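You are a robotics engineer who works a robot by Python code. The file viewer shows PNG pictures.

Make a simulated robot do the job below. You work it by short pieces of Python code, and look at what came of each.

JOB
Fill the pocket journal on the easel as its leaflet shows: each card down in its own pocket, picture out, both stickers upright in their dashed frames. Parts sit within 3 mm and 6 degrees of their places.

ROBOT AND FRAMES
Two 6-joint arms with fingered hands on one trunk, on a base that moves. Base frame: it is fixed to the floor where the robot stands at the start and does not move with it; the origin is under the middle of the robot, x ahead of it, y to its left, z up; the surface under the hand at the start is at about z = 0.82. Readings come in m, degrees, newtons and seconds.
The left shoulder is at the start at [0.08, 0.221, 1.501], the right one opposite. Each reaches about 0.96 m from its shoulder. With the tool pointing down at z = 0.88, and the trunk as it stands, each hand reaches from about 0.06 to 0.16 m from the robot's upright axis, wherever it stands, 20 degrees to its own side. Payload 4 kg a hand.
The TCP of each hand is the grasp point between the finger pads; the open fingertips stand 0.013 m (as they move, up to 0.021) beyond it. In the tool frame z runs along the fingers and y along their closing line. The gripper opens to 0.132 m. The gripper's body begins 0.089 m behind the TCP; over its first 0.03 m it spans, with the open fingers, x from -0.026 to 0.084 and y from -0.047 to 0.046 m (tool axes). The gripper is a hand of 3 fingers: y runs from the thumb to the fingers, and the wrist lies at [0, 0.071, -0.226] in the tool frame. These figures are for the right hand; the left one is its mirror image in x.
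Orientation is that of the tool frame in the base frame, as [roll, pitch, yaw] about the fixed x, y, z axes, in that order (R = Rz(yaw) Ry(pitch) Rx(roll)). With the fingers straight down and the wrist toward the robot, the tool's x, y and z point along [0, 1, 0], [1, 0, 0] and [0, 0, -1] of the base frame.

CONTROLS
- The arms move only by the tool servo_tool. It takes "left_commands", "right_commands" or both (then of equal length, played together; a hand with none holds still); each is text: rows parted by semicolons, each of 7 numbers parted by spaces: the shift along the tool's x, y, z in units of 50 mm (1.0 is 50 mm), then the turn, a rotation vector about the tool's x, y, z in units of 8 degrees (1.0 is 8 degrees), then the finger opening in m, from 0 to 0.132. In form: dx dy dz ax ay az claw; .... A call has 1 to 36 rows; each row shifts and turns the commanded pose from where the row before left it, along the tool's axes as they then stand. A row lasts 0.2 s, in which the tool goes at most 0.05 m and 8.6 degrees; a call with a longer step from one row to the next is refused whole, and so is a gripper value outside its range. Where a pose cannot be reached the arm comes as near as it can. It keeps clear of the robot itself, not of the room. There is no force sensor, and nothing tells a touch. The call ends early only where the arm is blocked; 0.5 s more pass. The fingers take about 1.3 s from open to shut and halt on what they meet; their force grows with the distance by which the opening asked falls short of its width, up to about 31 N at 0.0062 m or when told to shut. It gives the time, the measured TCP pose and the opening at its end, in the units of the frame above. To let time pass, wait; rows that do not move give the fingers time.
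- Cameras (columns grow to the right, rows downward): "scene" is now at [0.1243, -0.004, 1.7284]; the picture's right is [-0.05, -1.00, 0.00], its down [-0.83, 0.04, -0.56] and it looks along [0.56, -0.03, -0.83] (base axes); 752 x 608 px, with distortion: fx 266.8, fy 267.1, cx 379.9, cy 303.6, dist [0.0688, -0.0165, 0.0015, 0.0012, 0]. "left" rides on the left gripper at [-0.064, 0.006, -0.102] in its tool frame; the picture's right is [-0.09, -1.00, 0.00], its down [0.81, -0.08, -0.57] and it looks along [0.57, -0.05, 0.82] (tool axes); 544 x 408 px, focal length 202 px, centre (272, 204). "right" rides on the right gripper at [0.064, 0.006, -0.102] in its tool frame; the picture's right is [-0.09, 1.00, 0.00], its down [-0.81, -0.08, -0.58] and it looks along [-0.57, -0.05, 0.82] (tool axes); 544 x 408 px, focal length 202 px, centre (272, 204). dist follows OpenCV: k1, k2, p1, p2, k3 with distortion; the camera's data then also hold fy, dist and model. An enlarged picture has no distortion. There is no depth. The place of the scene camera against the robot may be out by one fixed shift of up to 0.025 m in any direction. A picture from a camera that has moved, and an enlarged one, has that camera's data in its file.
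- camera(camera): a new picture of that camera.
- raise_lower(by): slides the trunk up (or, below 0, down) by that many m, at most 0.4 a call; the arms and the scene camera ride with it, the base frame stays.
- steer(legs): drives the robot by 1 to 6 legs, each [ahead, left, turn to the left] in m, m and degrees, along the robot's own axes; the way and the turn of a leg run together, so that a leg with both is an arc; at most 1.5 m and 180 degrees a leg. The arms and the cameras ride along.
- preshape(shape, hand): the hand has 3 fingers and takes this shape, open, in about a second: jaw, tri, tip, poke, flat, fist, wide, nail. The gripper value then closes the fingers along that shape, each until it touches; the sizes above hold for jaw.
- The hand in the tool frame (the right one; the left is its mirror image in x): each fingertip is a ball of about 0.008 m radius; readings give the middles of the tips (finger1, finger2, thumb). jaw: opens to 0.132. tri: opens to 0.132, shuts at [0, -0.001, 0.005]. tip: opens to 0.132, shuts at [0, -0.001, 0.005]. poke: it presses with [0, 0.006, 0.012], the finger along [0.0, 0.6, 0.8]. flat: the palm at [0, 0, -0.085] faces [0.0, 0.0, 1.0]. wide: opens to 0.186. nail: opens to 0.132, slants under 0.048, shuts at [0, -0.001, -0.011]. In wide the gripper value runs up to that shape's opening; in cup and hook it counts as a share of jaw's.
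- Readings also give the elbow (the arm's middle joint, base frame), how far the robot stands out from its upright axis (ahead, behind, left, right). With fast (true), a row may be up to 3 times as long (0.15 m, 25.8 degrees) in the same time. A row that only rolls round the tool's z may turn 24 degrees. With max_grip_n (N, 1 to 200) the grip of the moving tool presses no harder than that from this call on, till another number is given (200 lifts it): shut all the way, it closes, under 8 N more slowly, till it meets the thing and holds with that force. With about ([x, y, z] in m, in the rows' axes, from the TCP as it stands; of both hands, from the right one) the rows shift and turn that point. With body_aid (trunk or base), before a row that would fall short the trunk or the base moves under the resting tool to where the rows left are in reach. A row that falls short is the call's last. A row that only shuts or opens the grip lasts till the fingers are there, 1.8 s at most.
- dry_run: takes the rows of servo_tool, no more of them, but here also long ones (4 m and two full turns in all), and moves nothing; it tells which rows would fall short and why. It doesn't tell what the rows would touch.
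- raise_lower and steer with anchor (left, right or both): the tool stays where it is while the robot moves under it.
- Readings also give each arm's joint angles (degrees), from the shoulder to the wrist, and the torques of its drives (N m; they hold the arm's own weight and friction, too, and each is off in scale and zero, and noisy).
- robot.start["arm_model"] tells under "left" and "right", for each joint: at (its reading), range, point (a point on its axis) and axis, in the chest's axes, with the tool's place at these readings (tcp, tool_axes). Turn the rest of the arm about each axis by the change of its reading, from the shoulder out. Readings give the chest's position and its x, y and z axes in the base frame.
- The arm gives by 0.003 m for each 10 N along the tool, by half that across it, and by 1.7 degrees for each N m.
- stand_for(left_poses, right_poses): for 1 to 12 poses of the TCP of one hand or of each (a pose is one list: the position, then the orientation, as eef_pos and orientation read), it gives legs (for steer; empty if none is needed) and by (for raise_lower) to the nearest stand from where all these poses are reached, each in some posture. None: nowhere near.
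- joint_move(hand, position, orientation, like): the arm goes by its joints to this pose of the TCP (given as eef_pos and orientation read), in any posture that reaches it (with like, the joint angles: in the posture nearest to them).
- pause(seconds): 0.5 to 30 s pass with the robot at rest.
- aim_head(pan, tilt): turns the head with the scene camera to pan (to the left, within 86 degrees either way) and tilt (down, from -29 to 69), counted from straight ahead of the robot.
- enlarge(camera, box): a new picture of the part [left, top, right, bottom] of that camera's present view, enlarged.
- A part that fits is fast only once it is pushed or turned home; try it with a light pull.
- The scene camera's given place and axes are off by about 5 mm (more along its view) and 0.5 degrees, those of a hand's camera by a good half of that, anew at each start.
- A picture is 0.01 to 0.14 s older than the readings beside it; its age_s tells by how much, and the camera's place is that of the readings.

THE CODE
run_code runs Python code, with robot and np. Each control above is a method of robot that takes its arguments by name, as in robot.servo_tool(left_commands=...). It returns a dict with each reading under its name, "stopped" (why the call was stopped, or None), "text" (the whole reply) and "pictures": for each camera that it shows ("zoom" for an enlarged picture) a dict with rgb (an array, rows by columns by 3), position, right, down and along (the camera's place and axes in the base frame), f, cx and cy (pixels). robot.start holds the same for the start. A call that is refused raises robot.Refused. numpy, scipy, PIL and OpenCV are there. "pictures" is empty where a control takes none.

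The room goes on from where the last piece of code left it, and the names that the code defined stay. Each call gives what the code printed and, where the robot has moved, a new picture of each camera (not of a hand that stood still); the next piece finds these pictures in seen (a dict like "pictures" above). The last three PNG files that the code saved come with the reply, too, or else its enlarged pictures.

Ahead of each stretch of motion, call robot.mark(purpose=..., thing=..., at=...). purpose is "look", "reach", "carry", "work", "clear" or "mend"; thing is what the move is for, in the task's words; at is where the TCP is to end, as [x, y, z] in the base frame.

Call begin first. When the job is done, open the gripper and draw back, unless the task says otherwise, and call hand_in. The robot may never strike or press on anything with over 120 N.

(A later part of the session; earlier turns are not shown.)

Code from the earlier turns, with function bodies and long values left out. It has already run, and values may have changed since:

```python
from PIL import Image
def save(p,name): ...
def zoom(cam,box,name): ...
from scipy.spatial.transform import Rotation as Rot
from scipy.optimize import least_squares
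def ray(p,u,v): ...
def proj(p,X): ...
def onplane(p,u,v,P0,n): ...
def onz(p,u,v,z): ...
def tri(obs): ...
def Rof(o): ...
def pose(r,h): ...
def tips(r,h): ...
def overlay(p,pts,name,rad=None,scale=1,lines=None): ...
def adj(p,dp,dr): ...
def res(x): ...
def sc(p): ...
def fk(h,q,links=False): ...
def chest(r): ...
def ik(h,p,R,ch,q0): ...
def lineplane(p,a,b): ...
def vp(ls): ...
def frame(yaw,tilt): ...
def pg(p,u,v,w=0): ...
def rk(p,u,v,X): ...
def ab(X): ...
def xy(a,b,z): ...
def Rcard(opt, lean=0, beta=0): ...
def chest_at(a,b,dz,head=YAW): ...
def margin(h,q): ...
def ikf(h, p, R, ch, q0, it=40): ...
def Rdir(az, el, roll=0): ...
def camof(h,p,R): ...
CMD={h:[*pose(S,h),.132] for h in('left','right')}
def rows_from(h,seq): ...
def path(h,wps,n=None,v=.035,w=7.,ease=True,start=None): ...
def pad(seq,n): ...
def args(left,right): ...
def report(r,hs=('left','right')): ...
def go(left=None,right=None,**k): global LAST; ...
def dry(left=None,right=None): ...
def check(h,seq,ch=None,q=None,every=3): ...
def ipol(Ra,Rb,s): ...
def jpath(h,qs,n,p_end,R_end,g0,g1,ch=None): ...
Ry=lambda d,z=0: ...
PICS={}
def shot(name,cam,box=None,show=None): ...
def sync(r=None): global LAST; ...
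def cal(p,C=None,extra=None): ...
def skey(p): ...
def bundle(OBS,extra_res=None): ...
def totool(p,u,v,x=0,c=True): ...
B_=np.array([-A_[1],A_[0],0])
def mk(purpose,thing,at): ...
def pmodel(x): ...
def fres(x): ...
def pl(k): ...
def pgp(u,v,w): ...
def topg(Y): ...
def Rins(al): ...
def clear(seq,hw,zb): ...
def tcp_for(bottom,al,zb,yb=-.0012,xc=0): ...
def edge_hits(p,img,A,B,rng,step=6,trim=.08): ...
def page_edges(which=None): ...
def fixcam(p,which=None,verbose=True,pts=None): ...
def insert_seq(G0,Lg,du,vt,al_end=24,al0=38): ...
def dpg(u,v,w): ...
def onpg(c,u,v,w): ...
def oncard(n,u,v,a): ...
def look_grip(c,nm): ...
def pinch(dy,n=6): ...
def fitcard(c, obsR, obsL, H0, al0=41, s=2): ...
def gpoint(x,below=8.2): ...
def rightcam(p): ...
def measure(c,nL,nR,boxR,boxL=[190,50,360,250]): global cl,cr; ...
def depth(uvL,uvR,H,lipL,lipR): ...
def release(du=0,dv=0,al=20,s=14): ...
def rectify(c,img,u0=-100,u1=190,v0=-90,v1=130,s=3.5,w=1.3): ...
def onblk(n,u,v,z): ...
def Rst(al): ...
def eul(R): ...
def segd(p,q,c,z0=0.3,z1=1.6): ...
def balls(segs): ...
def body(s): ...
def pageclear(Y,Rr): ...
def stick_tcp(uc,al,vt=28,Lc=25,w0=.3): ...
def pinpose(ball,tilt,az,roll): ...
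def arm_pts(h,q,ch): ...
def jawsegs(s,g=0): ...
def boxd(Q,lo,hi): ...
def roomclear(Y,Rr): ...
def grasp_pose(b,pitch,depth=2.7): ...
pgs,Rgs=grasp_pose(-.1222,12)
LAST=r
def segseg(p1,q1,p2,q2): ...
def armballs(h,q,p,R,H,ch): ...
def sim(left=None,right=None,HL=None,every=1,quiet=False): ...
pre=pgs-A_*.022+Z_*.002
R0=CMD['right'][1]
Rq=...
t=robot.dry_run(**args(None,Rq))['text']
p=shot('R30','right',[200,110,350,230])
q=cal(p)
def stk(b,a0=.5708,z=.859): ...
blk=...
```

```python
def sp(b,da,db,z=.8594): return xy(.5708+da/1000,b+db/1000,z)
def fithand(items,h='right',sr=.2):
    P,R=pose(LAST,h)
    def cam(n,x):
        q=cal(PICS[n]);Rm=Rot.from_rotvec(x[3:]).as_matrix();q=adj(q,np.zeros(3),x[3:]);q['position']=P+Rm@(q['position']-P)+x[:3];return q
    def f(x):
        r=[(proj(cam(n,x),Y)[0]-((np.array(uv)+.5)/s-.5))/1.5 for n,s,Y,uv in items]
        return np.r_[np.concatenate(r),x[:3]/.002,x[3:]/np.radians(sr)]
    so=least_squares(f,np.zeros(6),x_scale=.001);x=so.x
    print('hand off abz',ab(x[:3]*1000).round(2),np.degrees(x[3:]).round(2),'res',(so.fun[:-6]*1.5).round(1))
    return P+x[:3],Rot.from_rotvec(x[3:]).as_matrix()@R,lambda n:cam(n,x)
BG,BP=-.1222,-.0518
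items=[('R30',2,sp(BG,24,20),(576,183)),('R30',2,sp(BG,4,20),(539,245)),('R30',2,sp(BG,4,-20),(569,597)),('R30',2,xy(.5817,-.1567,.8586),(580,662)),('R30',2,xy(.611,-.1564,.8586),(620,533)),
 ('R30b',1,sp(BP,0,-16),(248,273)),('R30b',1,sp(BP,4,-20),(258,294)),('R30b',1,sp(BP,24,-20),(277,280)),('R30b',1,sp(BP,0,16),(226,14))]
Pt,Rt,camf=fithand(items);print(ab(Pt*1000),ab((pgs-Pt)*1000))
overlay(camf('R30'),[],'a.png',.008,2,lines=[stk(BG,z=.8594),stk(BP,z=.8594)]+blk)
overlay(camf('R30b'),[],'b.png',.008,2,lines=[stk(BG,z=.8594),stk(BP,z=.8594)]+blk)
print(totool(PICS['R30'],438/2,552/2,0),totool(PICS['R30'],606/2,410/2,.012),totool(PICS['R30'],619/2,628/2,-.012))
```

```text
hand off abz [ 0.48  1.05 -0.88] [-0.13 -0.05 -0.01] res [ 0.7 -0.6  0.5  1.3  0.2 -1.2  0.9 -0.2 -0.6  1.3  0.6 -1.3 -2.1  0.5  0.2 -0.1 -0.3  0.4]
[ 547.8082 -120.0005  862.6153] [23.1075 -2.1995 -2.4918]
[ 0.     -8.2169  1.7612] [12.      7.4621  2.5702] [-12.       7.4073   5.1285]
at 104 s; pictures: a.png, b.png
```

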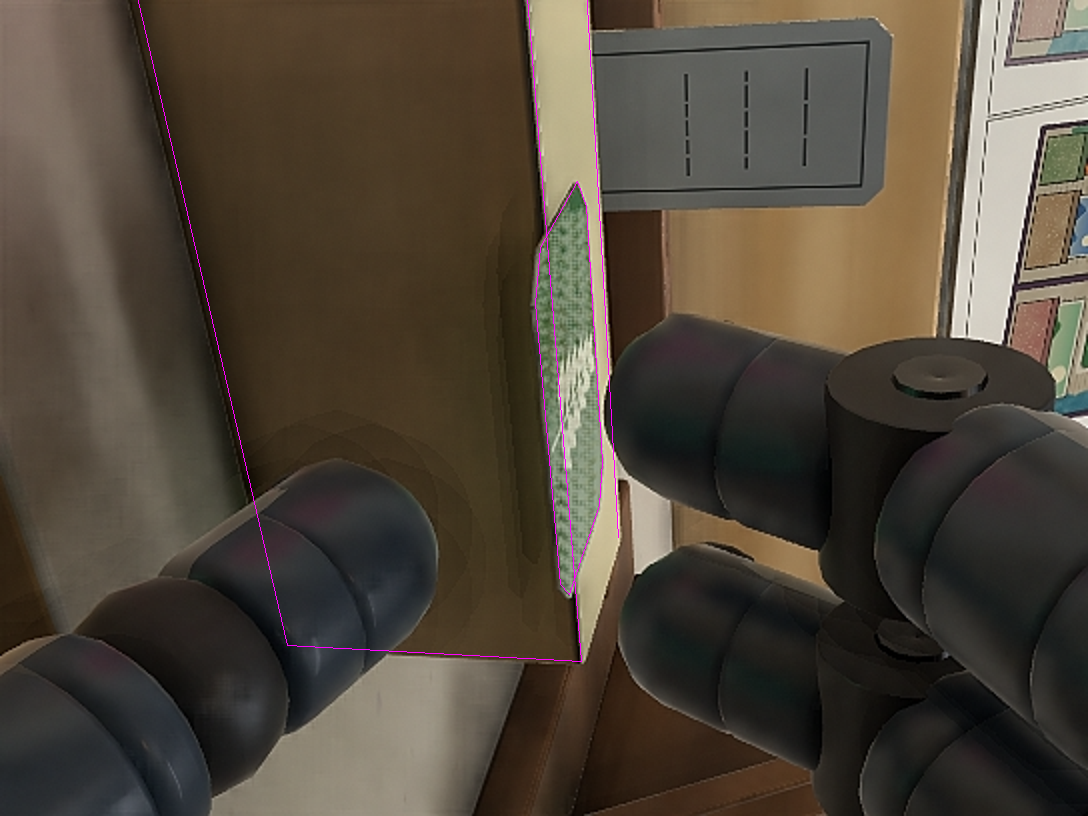

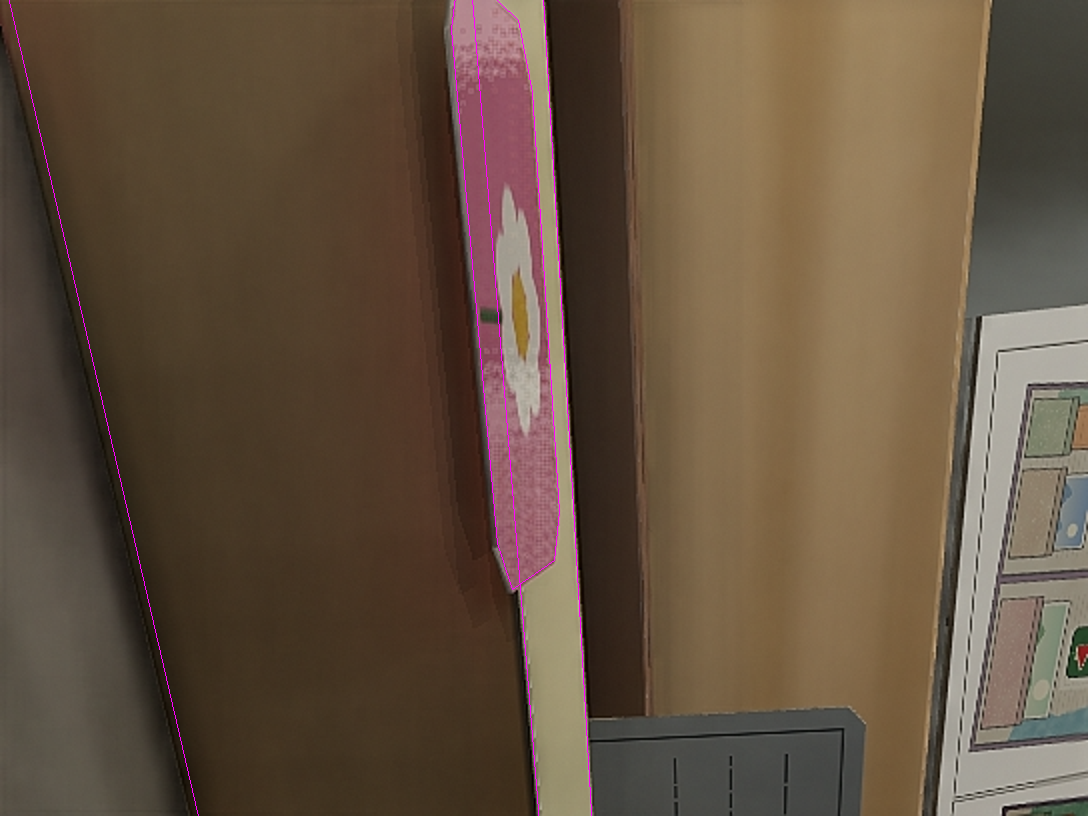

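```python
p,R,g=CMD['right'];d=pgs-Pt
r=go(None,path('right',[(p+d*[.5,.5,1]*1.0,R,.016),(p+d,R,.016)],v=.008))
p=shot('R31','right',[200,110,350,230]);shot('R31b','right',[200,0,350,130],'b.png')
overlay(cal(p),list(tips(LAST,'right')),'a.png',.008,2,lines=[stk(BG,z=.8594),stk(BP,z=.8594)]+blk)
```

```text
right abz [ 0.5714 -0.1229  0.8576] err mm [-1.   1.2 -2. ] deg [-0.03  0.09  0.35] grip 0.0164 q [-52.8, -16.7, 0.0, 112.4, -22.7, -64.8, 38.5]
stopped None t 105.7
at 106 s; pictures: scene, right, b.png, a.png
```

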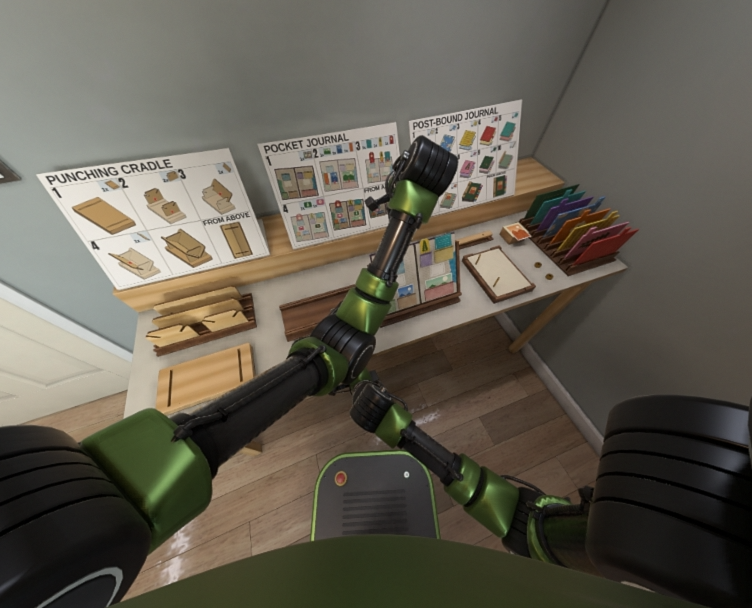

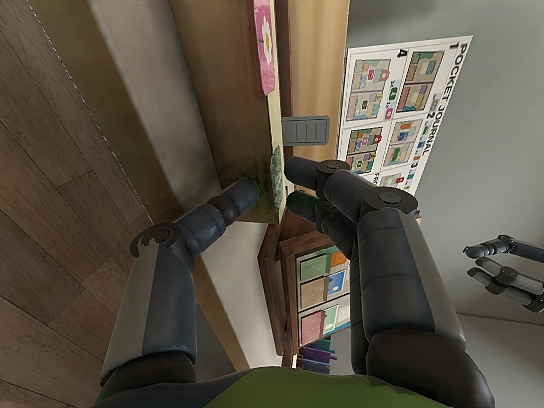

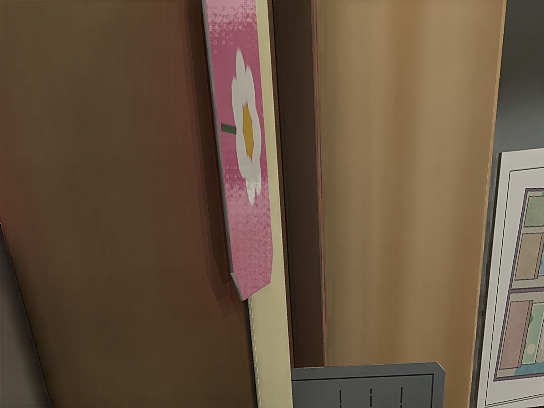

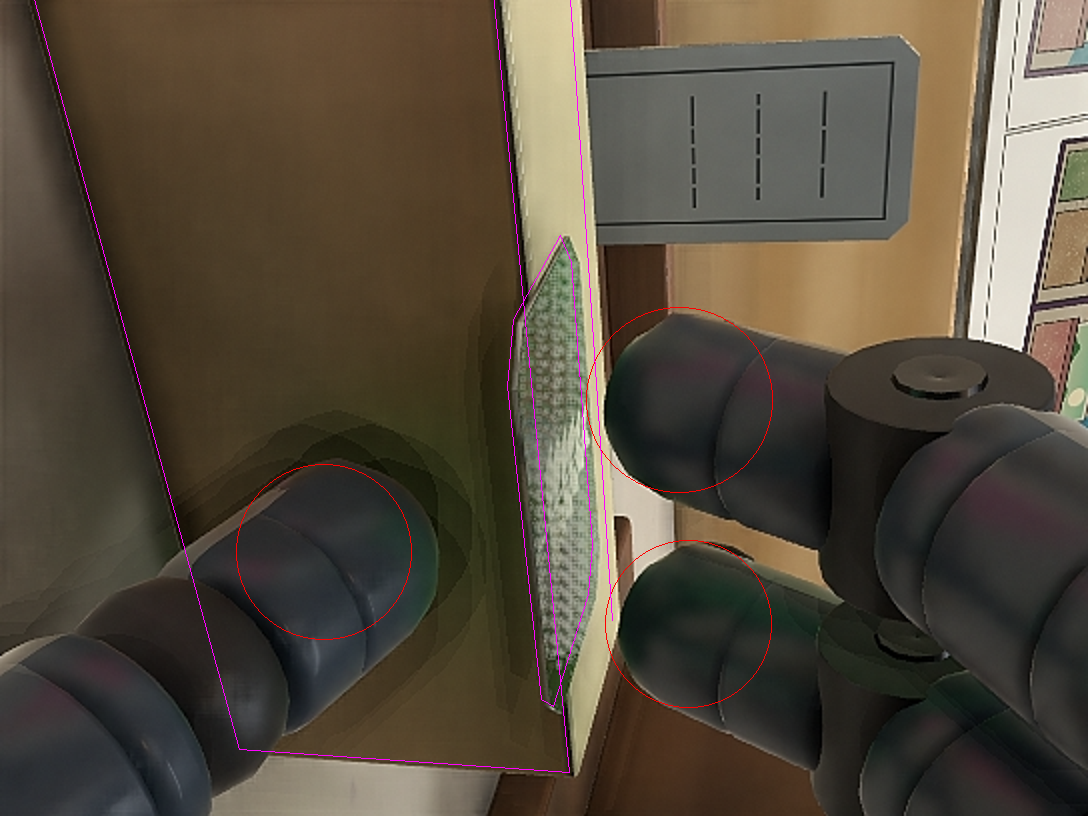

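```python
items=[('R31',2,sp(BG,24,20),(568,236)),('R31',2,sp(BG,4,20),(521,319)),('R31',2,sp(BG,0,16),(516,390)),('R31',2,sp(BG,4,-20),(560,712)),('R31',2,xy(.5817,-.1567,.8586),(572,775)),('R31',2,xy(.611,-.1564,.8586),(621,622)),
 ('R31b',1,sp(BP,0,-16),(232,273)),('R31b',1,sp(BP,4,-20),(245,300)),('R31b',1,sp(BP,24,-20),(271,282)),('R31b',1,sp(BP,0,0),(218,127))]
Pt,Rt,camf=fithand(items);print(ab(Pt*1000),ab((pgs-Pt)*1000),np.degrees(Rot.from_matrix(Rgs@Rt.T).as_rotvec()))
for k in((0,0),(28,0),(0,16),(0,-16)):print(k,(Rt.T@(sp(BG,*k,z=.859)-Pt)*1000).round(1))
```

```text
hand off abz [ 0.3   0.08 -0.75] [-0.1   0.05  0.03] res [ 0.2  0.9  0.7  1.6  0.1 -0.6 -0.  -1.2  1.6  0.3 -1.4 -0.7  1.1 -0.7 -2.   0.1 -0.7  0.8  0.1 -0.5]
[ 571.7447 -122.8296  856.8476] [-0.829   0.6296  3.276 ] [ 0.1265 -0.148  -0.3831]
(0, 0) [ 0.6  1.9 -1.4]
(28, 0) [ 0.4  7.8 26. ]
(0, 16) [16.6  1.9 -1.3]
(0, -16) [-15.4   1.9  -1.5]
at 106 s; pictures: none, as the robot has not moved
```

```python
p,R,g=CMD['right'];d=pgs-Pt
r=go(None,[(p+d,R,.009)])
p=shot('R32','right',[200,110,350,230],'a.png');shot('R32b','right',[200,0,350,130],'b.png')
```

```text
right abz [ 0.5707 -0.1215  0.8635] err mm [-1.1  2.   0.6] deg [-0.16  0.16  0.05] grip 0.0122 q [-53.1, -16.8, 0.0, 113.0, -22.8, -65.4, 38.5]
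stopped None t 106.6
at 107 s; pictures: scene, right, a.png, b.png
```

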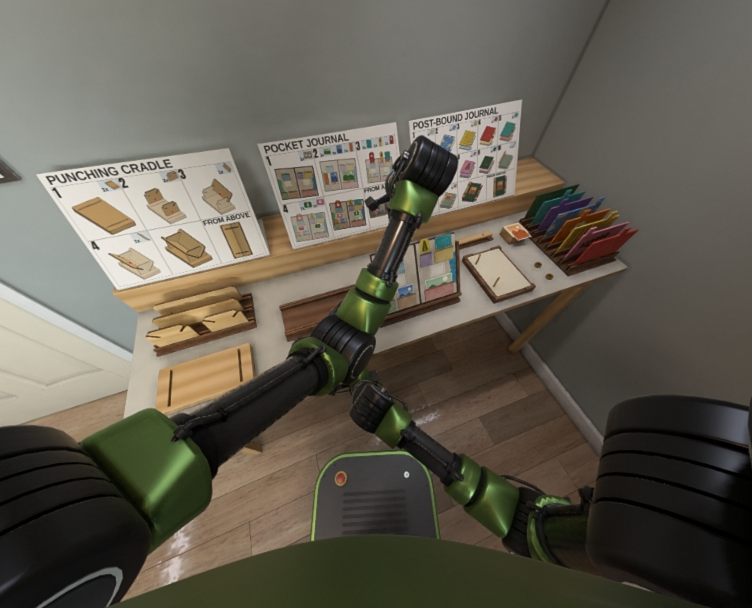

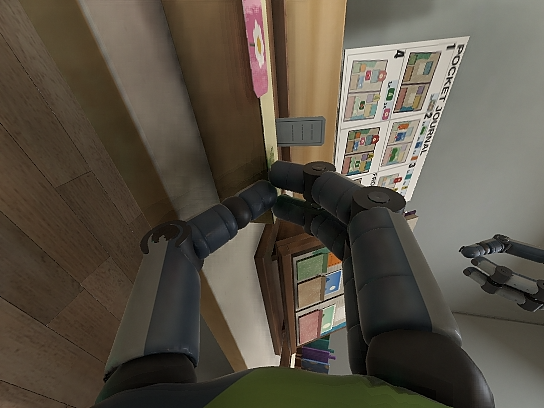

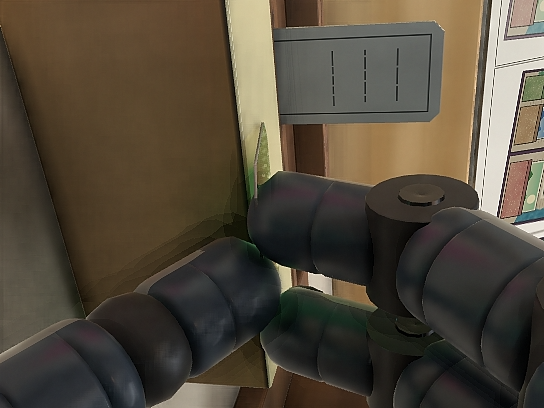

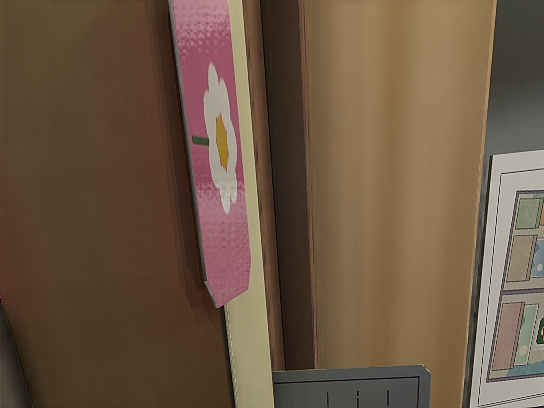

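```python
print(LAST['right_fingertips'],LAST['right_grip_width'],LAST['clock'])
r=robot.camera(camera='right');print(r['text'])
p=shot('R33','right',[225,135,325,230],'a.png')
```

```text
[[0.0124, 0.0075, 0.0025], [-0.0118, 0.0062, 0.002], [-0.0003, -0.0056, -0.0012]] 0.0122 106.6
taken
at 107 s; pictures: a.png
```

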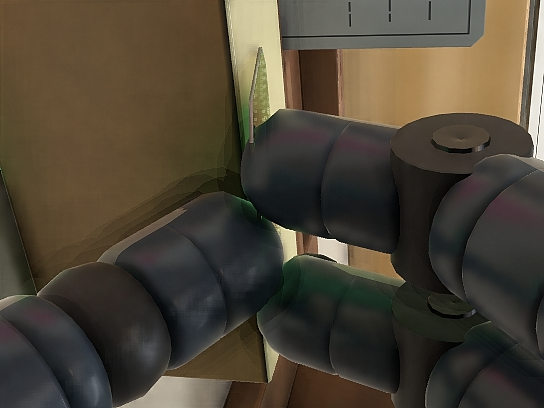

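```python
items=[('R32',1,xy(.5817,-.1567,.8586),(268,388)),('R32b',1,sp(BP,0,-16),(206,281)),('R32b',1,sp(BP,4,-20),(219,307)),('R32b',1,sp(BP,24,-20),(249,288)),('R32b',1,sp(BP,0,0),(189,138)),('R33',1,xy(.5817,-.1567,.8586),(269,383))]
Pt,Rt,camf=fithand(items);print(ab(Pt*1000),ab((pgs-Pt)*1000))
for t in LAST['right_fingertips']:print('tip abz',ab((Pt+Rt@np.array(t))*1000).round(1))
p=shot('R34','right',[250,140,310,208]);overlay(camf('R34'),[Pt+Rt@np.array(t) for t in LAST['right_fingertips']],'a.png',.008,2,lines=[stk(BG,z=.8594)]+blk)
im=PICS['R34']['rgb'].astype(float);Image.fromarray((255*(im/255)**.55).astype(np.uint8)).resize((1088,816),Image.BICUBIC).save('b.png')
for uv in((260,47),(251,110),(251,143)):
    print([ab(onplane(camf('R33'),*uv,xy(0,BG+db/1000,0),B_)*1000).round(1) for db in(20,16)])
```

```text
hand off abz [ 0.5   0.24 -0.48] [-0.08  0.01 -0.01] res [ 1.3  0.1  0.9 -0.6 -1.   0.2 -1.   0.9  0.3 -0.2 -0.4 -0.2]
[ 571.2381 -121.2785  863.0215] [-0.3224 -0.9215 -2.8979]
tip abz [ 575.3 -108.9  869.8]
tip abz [ 574.5 -133.1  868.7]
tip abz [ 568.9 -121.6  857.8]
[array([ 594.9, -102.2,  859.3]), array([ 606.3, -106.2,  856.5])]
[array([ 571.8, -102.2,  863.1]), array([ 581.1, -106.2,  860.6])]
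[array([ 562.3, -102.2,  865.2]), array([ 570.7, -106.2,  862.9])]
at 107 s; pictures: a.png, b.png
```

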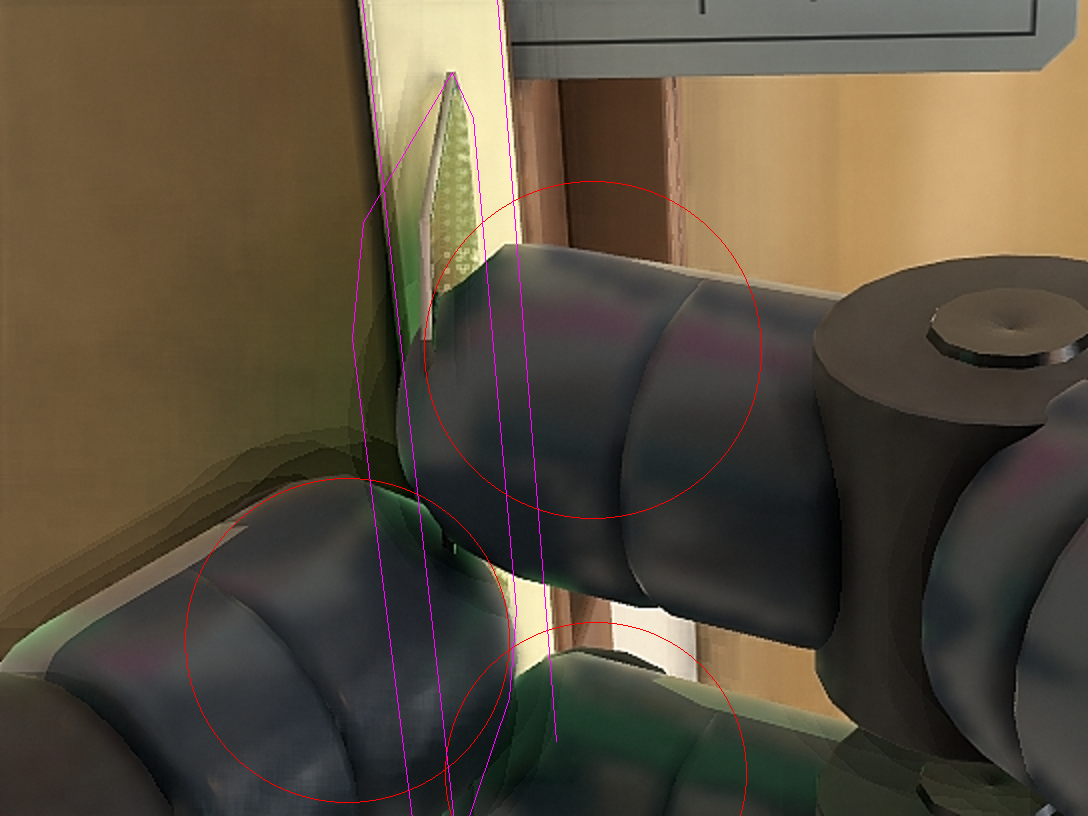

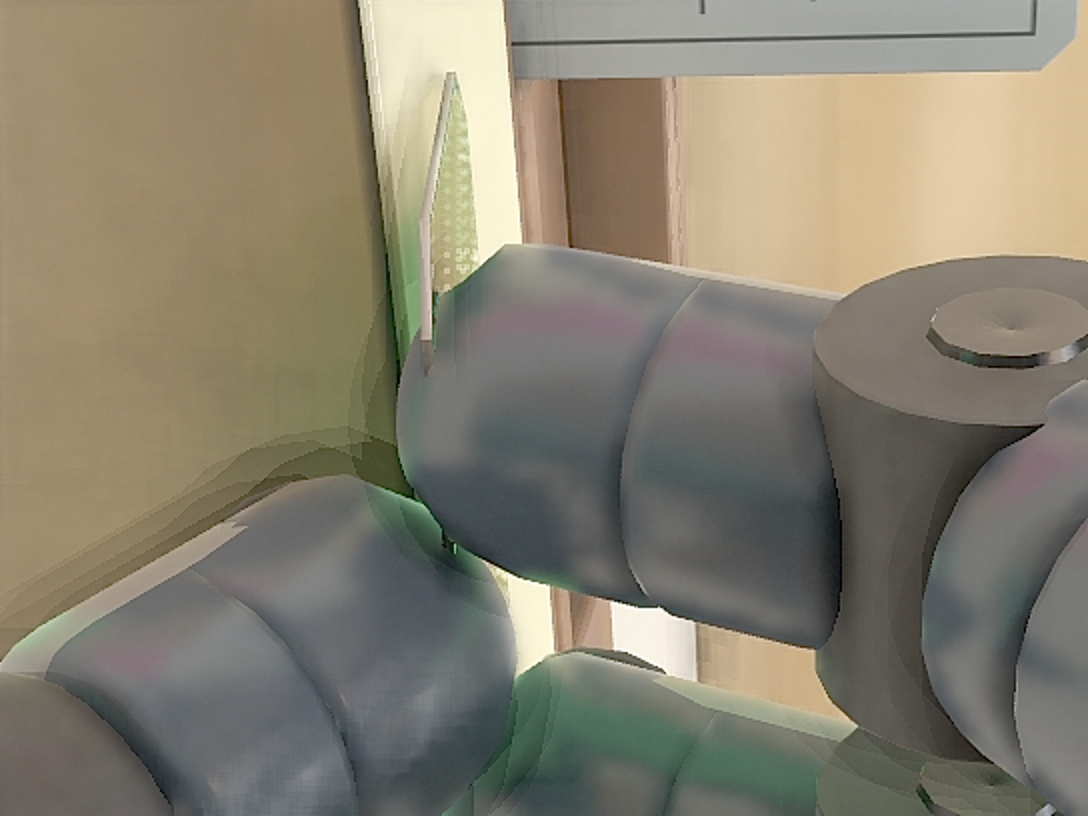

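```python
for n in('R30','R31','R32'):
    r=PICS[n]['st'];c_,C_=chest(r);T_,A=fk('right',r['right_joint angles'])
    print(n,r['chest position'],r['trunk travel left (down, up)'],r['chest axes'][2],'tcp',ab(pose(r,'right')[0]*1000).round(1),'fk',ab((c_+C_@T_)*1000).round(1),r['right_orientation'],r['right_joint torques'],r['right_joint angles'])
print(ab(CMD['right'][0]*1000))
for n in sorted([k for k in PICS if k[0]=='L' and k[1:].isdigit()],key=lambda k:int(k[1:])):
    r=PICS[n]['st'];c_,C_=chest(r);T_,A=fk('left',r['left_joint angles']);print(n,(ab((pose(r,'left')[0]-c_-C_@T_)*1000)).round(1),r['chest position'])
```

```text
R30 [0.1417, -0.0012, 1.3512] [-0.603, 0.237] [0.0019, -0.0008, 1.0] tcp [ 547.3 -121.   863.5] fk [ 543.7 -120.1  864.7] [102.1, 0.1, 107.9] [-1.39, 3.61, -0.93, 8.18, -0.28, 0.0, 0.12] [-56.3, -19.4, 0.0, 114.9, -24.6, -66.1, 42.1]
R31 [0.1417, -0.0012, 1.3512] [-0.603, 0.237] [0.0019, -0.0008, 1.0] tcp [ 571.4 -122.9  857.6] fk [ 567.3 -122.4  862.2] [102.1, 0.0, 108.4] [-0.23, 4.48, -0.99, 7.88, -0.22, 0.1, 0.12] [-52.8, -16.7, 0.0, 112.4, -22.7, -64.8, 38.5]
R32 [0.1416, -0.0012, 1.3513] [-0.603, 0.237] [0.0018, -0.0008, 1.0] tcp [ 570.7 -121.5  863.5] fk [ 565.9 -121.6  865.5] [102.2, 0.1, 108.1] [-1.41, 2.87, -1.01, 8.02, -0.2, -0.14, 0.23] [-53.1, -16.8, 0.0, 113.0, -22.8, -65.4, 38.5]
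[ 571.1941 -123.7699  862.9078]
L1 [ 4.6 -1.2 -3.3] [0.0023, -0.0008, 1.5007]
L2 [ 4.  -1.9 -2.6] [0.2199, -0.0201, 1.5008]
L3 [ 2.9 -0.1 -2.9] [0.2223, -0.0226, 1.5001]
L4 [ 4.3  0.6 -1.9] [0.2221, -0.0226, 1.5001]
L5 [ 3.6  0.5 -1.9] [0.2228, -0.023, 1.4999]
L6 [ 3.5 -0.1 -2.2] [0.2228, -0.0232, 1.4999]
L7 [ 2.4 -0.7 -1.8] [0.223, -0.0231, 1.4999]
L8 [ 2.1 -2.2 -2.5] [0.2211, -0.0207, 1.5001]
L9 [ 2.4 -1.5 -2.7] [0.2215, -0.0212, 1.5008]
L10 [ 2.4 -1.7 -1.2] [0.2216, -0.0214, 1.5008]
L12 [ 2.9 -2.4 -2.6] [0.2209, -0.0207, 1.5003]
L13 [ 3.4 -1.  -1.1] [0.221, -0.0212, 1.5003]
L14 [ 4.3 -1.9 -2.4] [0.2207, -0.0212, 1.5003]
L16 [ 3.1 -1.6 -2.3] [0.2209, -0.0207, 1.5005]
L17 [ 4.9 -0.1 -1.9] [0.221, -0.0231, 1.5005]
L18 [ 4.6 -1.1 -1.6] [0.2209, -0.0231, 1.5005]
L20 [ 4.3 -0.4 -2.1] [0.22, -0.0214, 1.5006]
L21 [ 6.1 -2.  -3.5] [0.2208, -0.0222, 1.5018]
L22 [ 4.9 -1.4 -3.4] [0.2207, -0.0222, 1.5018]
L24 [ 1.7 -0.8 -0.7] [0.2219, -0.0202, 1.5004]
L25 [ 3.9 -2.  -2.5] [0.2214, -0.0216, 1.501]
L26 [ 4.2 -0.3 -3.1] [0.2212, -0.0215, 1.501]
L27 [ 4.  -1.2 -3.1] [0.2213, -0.0216, 1.501]
at 107 s; pictures: none, as the robot has not moved
```

```python
mk('mend','green sticker',pgs)
p,R,g=CMD['right']
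r=go(None,[(p,R,.016)],max_grip_n=5);print(r['right_fingertips'])
p=shot('R35','right',[200,110,350,230]);shot('R35b','right',[200,0,350,130],'b.png')
overlay(cal(p),list(tips(LAST,'right')),'a.png',.008,2,lines=[stk(BG,z=.8594),stk(BP,z=.8594)]+blk)
```

```text
right abz [ 0.5708 -0.1225  0.8631] err mm [-0.7  1.1  0.2] deg [-0.19  0.25  0.15] grip 0.0153 q [-53.1, -16.8, 0.0, 113.0, -22.8, -65.4, 38.5]
stopped None t 107.5
[[0.0112, 0.0089, 0.0018], [-0.0121, 0.0078, 0.0023], [0.0002, -0.0091, 0.0002]]
at 108 s; pictures: scene, b.png, a.png
```

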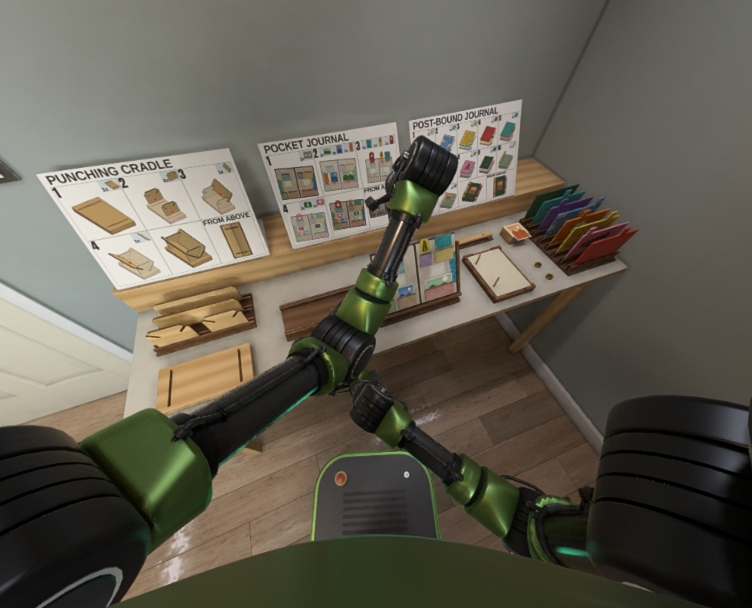

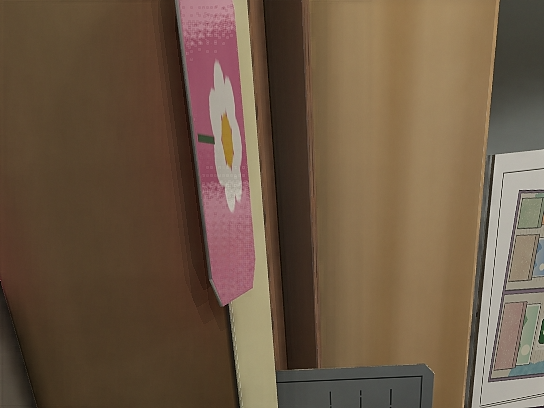

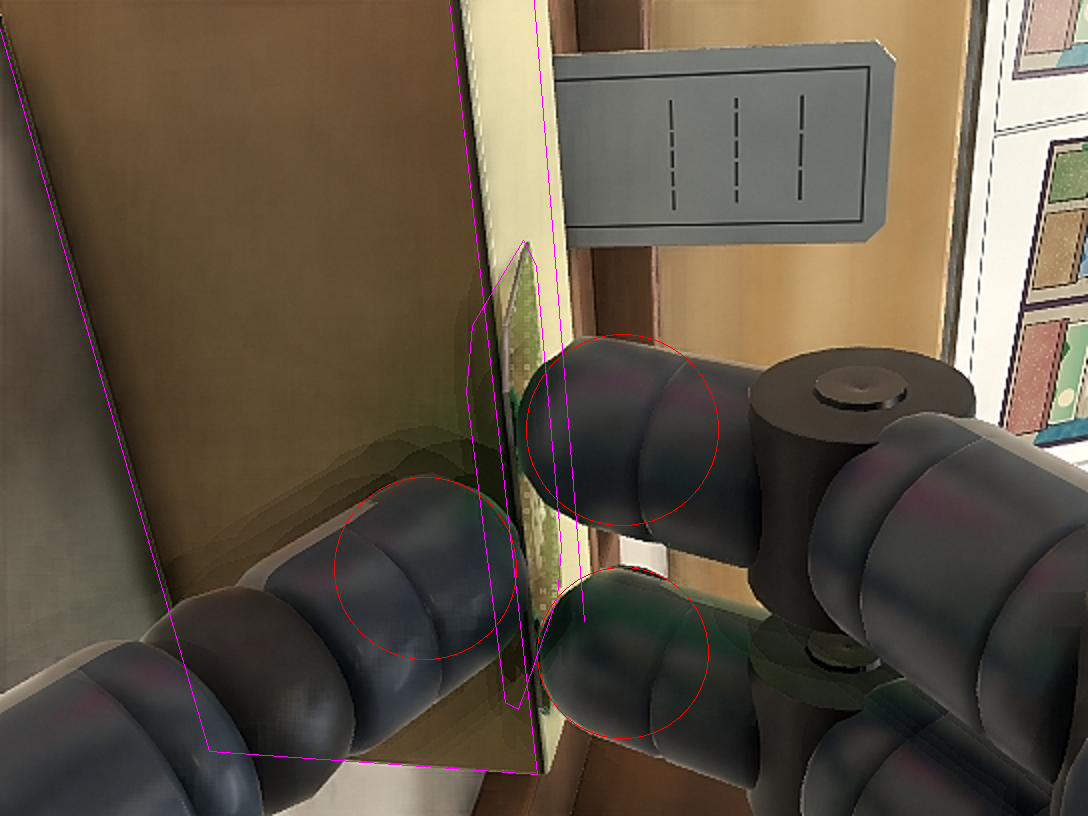

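```python
p,R,g=CMD['right']
r=go(None,[(p,R,.03)]);print(r['right_fingertips'])
p=shot('R36','right',[200,110,350,230]);shot('R36b','right',[200,0,350,130],'b.png')
overlay(cal(p),list(tips(LAST,'right')),'a.png',.008,2,lines=[stk(BG,z=.8594),stk(BP,z=.8594)]+blk)
```

```text
right abz [ 0.5706 -0.1224  0.8634] err mm [-0.9  1.1  0.5] deg [-0.19  0.25  0.15] grip 0.0287 q [-53.1, -16.8, 0.0, 113.0, -22.7, -65.5, 38.5]
stopped None t 109.3
[[0.0121, 0.0222, 0.0054], [-0.0129, 0.0225, 0.0053], [-0.0003, -0.0237, 0.0036]]
at 110 s; pictures: scene, right, b.png, a.png
```

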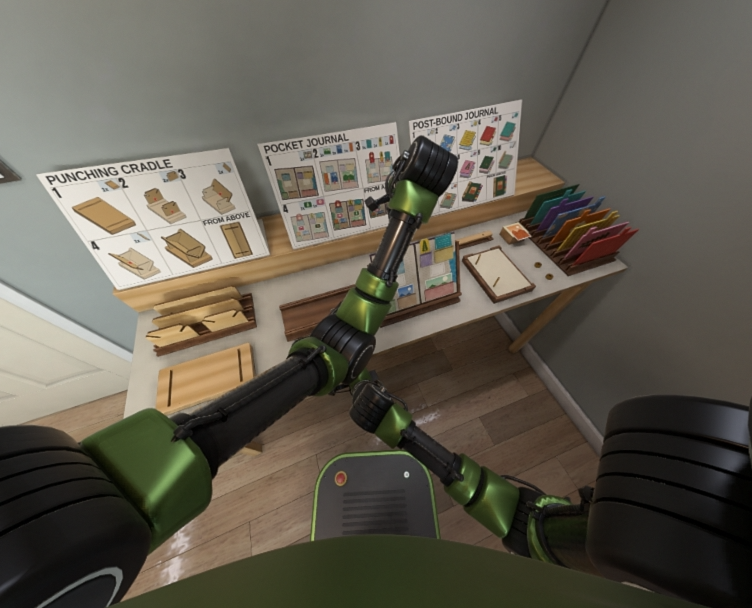

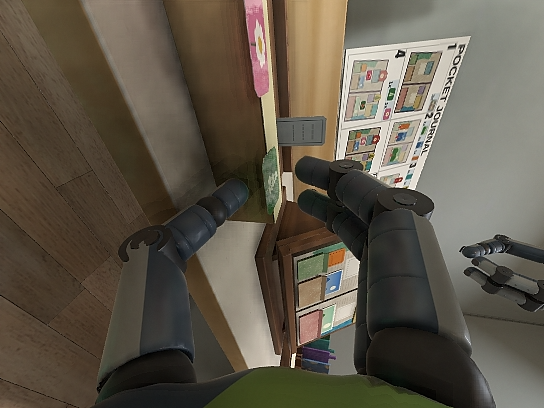

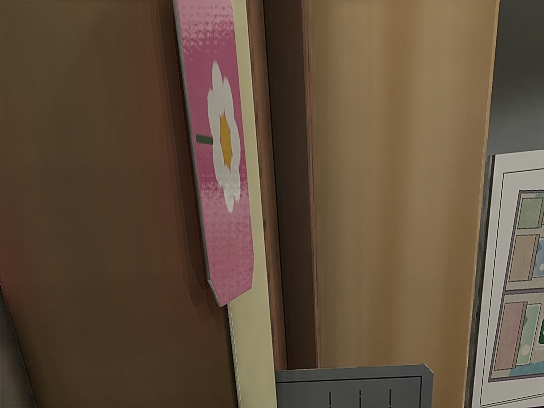

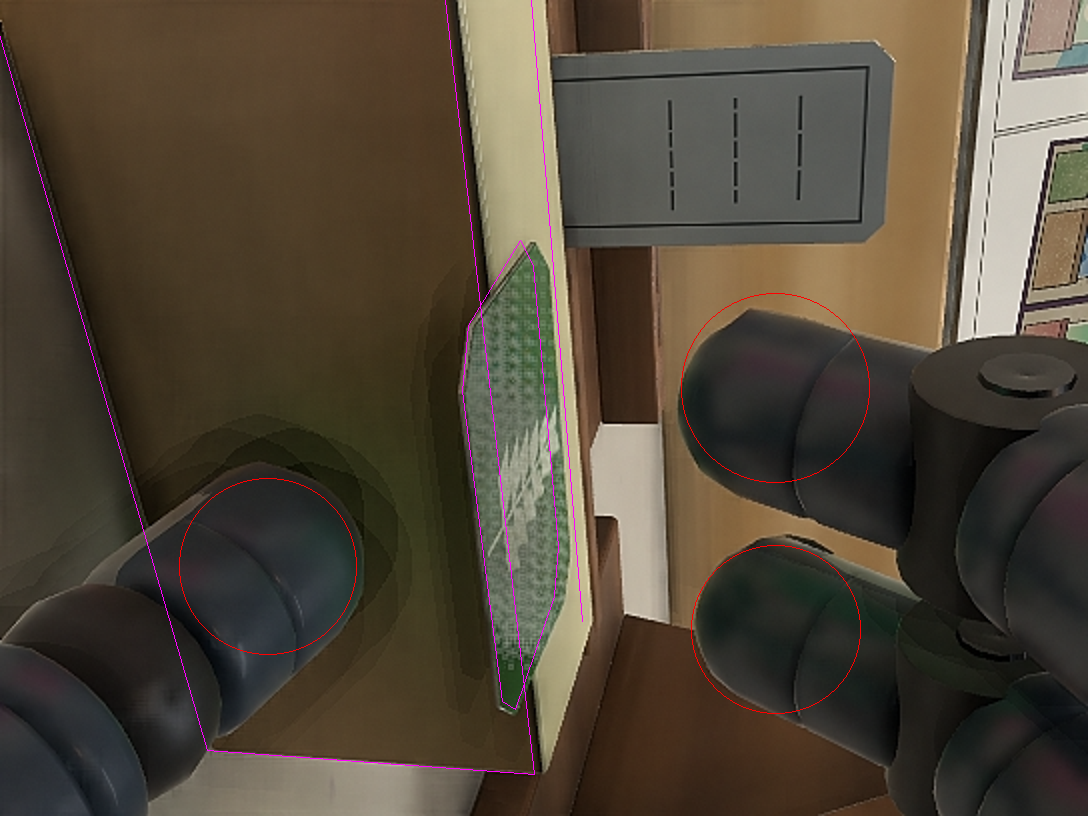

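```python
items=[('R36',2,xy(.5817,-.1567,.8586),(543,774)),('R36',2,xy(.611,-.1564,.8586),(592,622)),('R36b',1,sp(BP,0,-16),(209,279)),('R36b',1,sp(BP,4,-20),(222,306)),('R36b',1,sp(BP,24,-20),(251,287)),('R36b',1,sp(BP,0,0),(193,136))]
Pt,Rt,camf=fithand(items);print(ab(Pt*1000))
for uv,db in(((533,242),20),((470,329),20),((463,392),16),((516,712),-20),((503,704),-16)):
    print(ab(onplane(camf('R36'),uv[0]/2-.25,uv[1]/2-.25,xy(0,BG+db/1000,0),B_)*1000).round(1))
tg=xy(.571,BG,.8608);Rgs=Rdir(0,-18)
p,R,g=CMD['right'];d=tg-Pt;print(ab(d*1000));d[2]*=.7
H=balls(jawsegs(1,.018));dt,db=roomclear(tg+H[0]@Rgs.T,H[1]);print(dt.min(),db.min())
Rn=Rgs@Rt.T@R
r=go(None,path('right',[(p+d,Rn,.02)],n=3))
print(r['right_fingertips'])
p=shot('R37','right',[200,110,350,230]);shot('R37b','right',[200,0,350,130],'b.png')
overlay(cal(p),list(tips(LAST,'right')),'a.png',.008,2,lines=[stk(BG,z=.8594),stk(BP,z=.8594)]+blk)
```

```text
hand off abz [-0.44  0.4  -0.96] [-0.03  0.03  0.01] res [ 0.7  0.5 -0.7 -0.7  1.1 -0.  -0.9 -0.1  0.   0.5 -0.3 -0.2]
[ 570.2054 -122.0364  862.4405]
[ 595.1 -102.2  859.4]
[ 574.7 -102.2  858.4]
[ 571.2 -106.2  858.2]
[ 574.4 -142.2  858.5]
[ 570.6 -138.2  858.4]
[ 0.7946 -0.1636 -1.6405]
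6.939684332729556 3.8019424854299837
right abz [ 0.5716 -0.1246  0.8617] err mm [-0.1 -0.8 -0.1] deg [-0.17  0.19  0.03] grip 0.0187 q [-51.5, -15.0, 0.0, 114.6, -18.1, -72.6, 34.7]
stopped None t 113.0
[[0.0114, 0.0183, 0.0048], [-0.0117, 0.0181, 0.0063], [0.0003, -0.0189, 0.0039]]
at 113 s; pictures: scene, right, b.png, a.png
```

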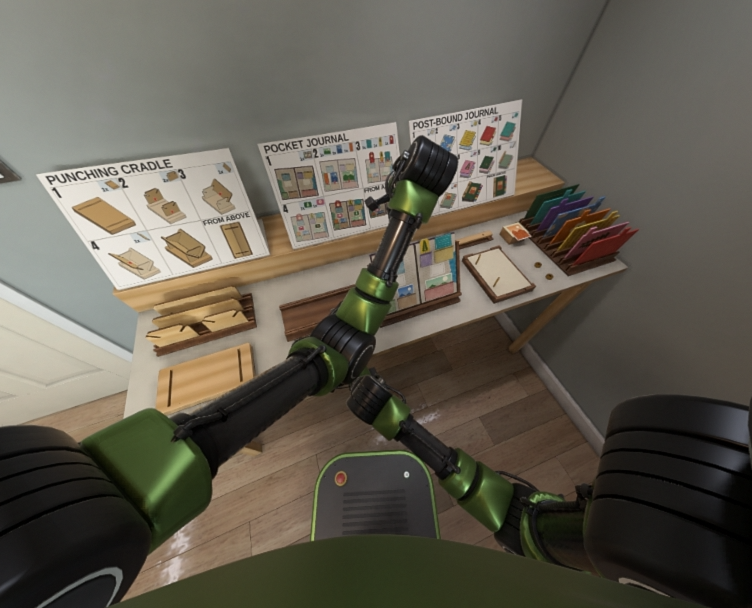

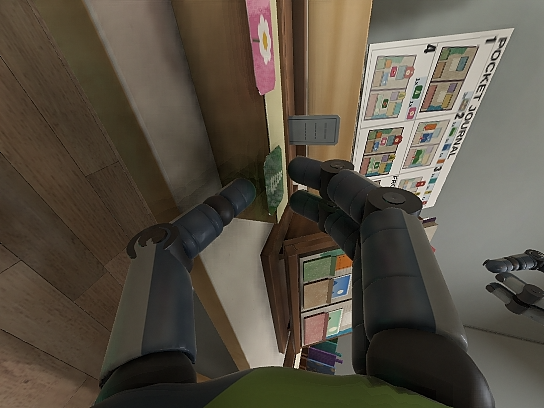

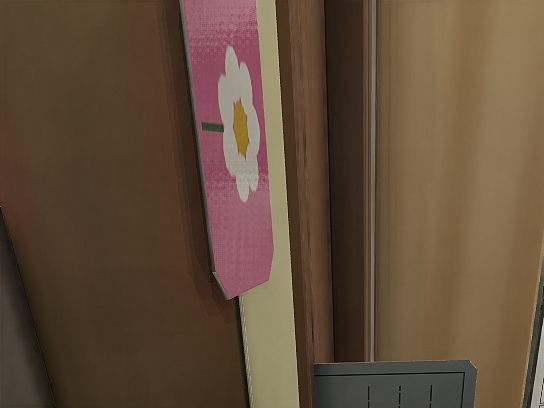

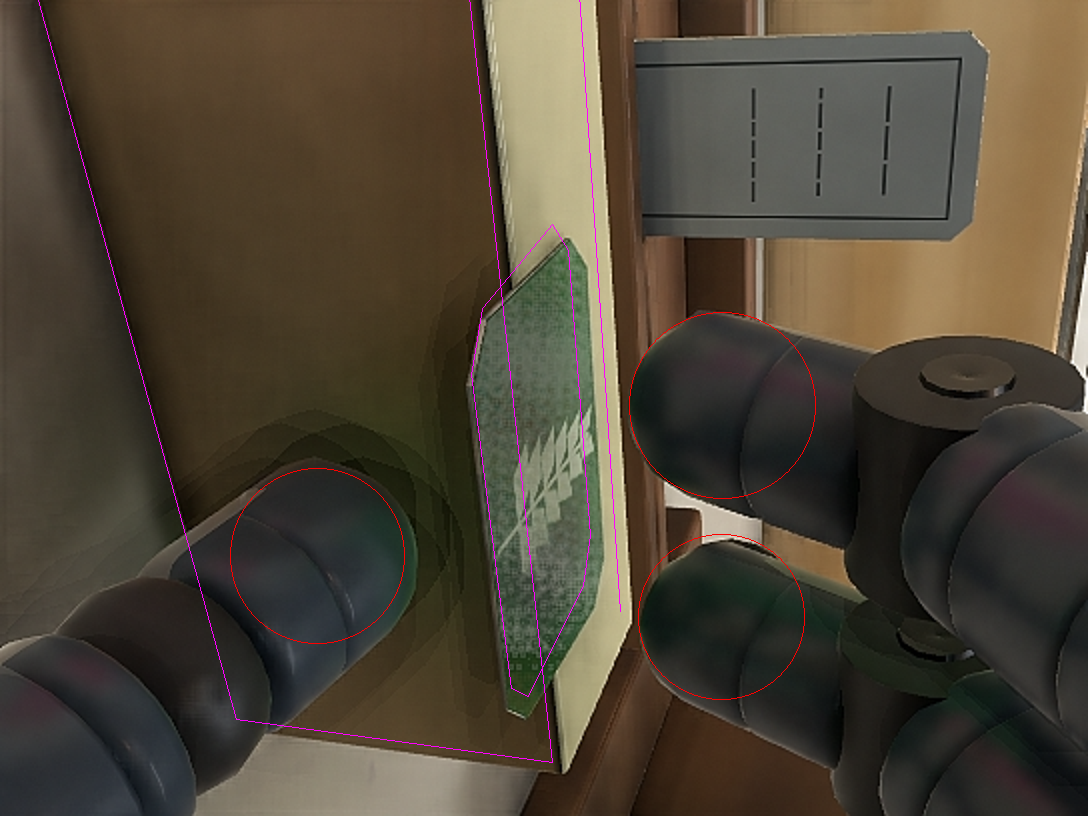

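```python
p=shot('R38','right',[235,135,303,186]);im=p['rgb'].astype(float);Image.fromarray((255*(im/255)**.7).astype(np.uint8)).crop((130,20,430,245)).resize((1200,900),Image.BICUBIC).save('a.png')
Image.fromarray(PICS['R34']['rgb']).crop((150,20,300,190)).resize((750,850),Image.BICUBIC).save('b.png')
items=[('R37',2,xy(.5817,-.1567,.8586),(566,773)),('R37',2,xy(.611,-.1564,.8586),(632,625)),('R37b',1,sp(BP,0,-16),(214,272)),('R37b',1,sp(BP,4,-20),(228,299)),('R37b',1,sp(BP,24,-20),(270,280)),('R37b',1,sp(BP,0,0),(199,125))]
Pt,Rt,camf=fithand(items);print(ab(Pt*1000),ab((tg-Pt)*1000))
for uv,db in(((569,238),20),((486,321),20),((473,387),16),((527,717),-20),((509,709),-16),((600,608),-20)):
    print(ab(onplane(camf('R37'),uv[0]/2-.25,uv[1]/2-.25,xy(0,BG+db/1000,0),B_)*1000).round(1))
```

```text
hand off abz [ 0.93  0.79 -1.59] [0.02 0.07 0.07] res [-0.4  1.3 -0.3 -2.2  1.5 -0.2  1.   0.4 -1.   0.4 -1.1 -0.2]
[ 572.539  -123.8526  860.1103] [-1.539   1.6526  0.6897]
[ 594.4 -102.2  859.7]
[ 575.1 -102.2  858.2]
[ 571.1 -106.2  858. ]
[ 573.5 -142.2  858.3]
[ 569.6 -138.2  858.2]
[ 593.  -142.2  860.4]
at 115 s; pictures: a.png, b.png
```

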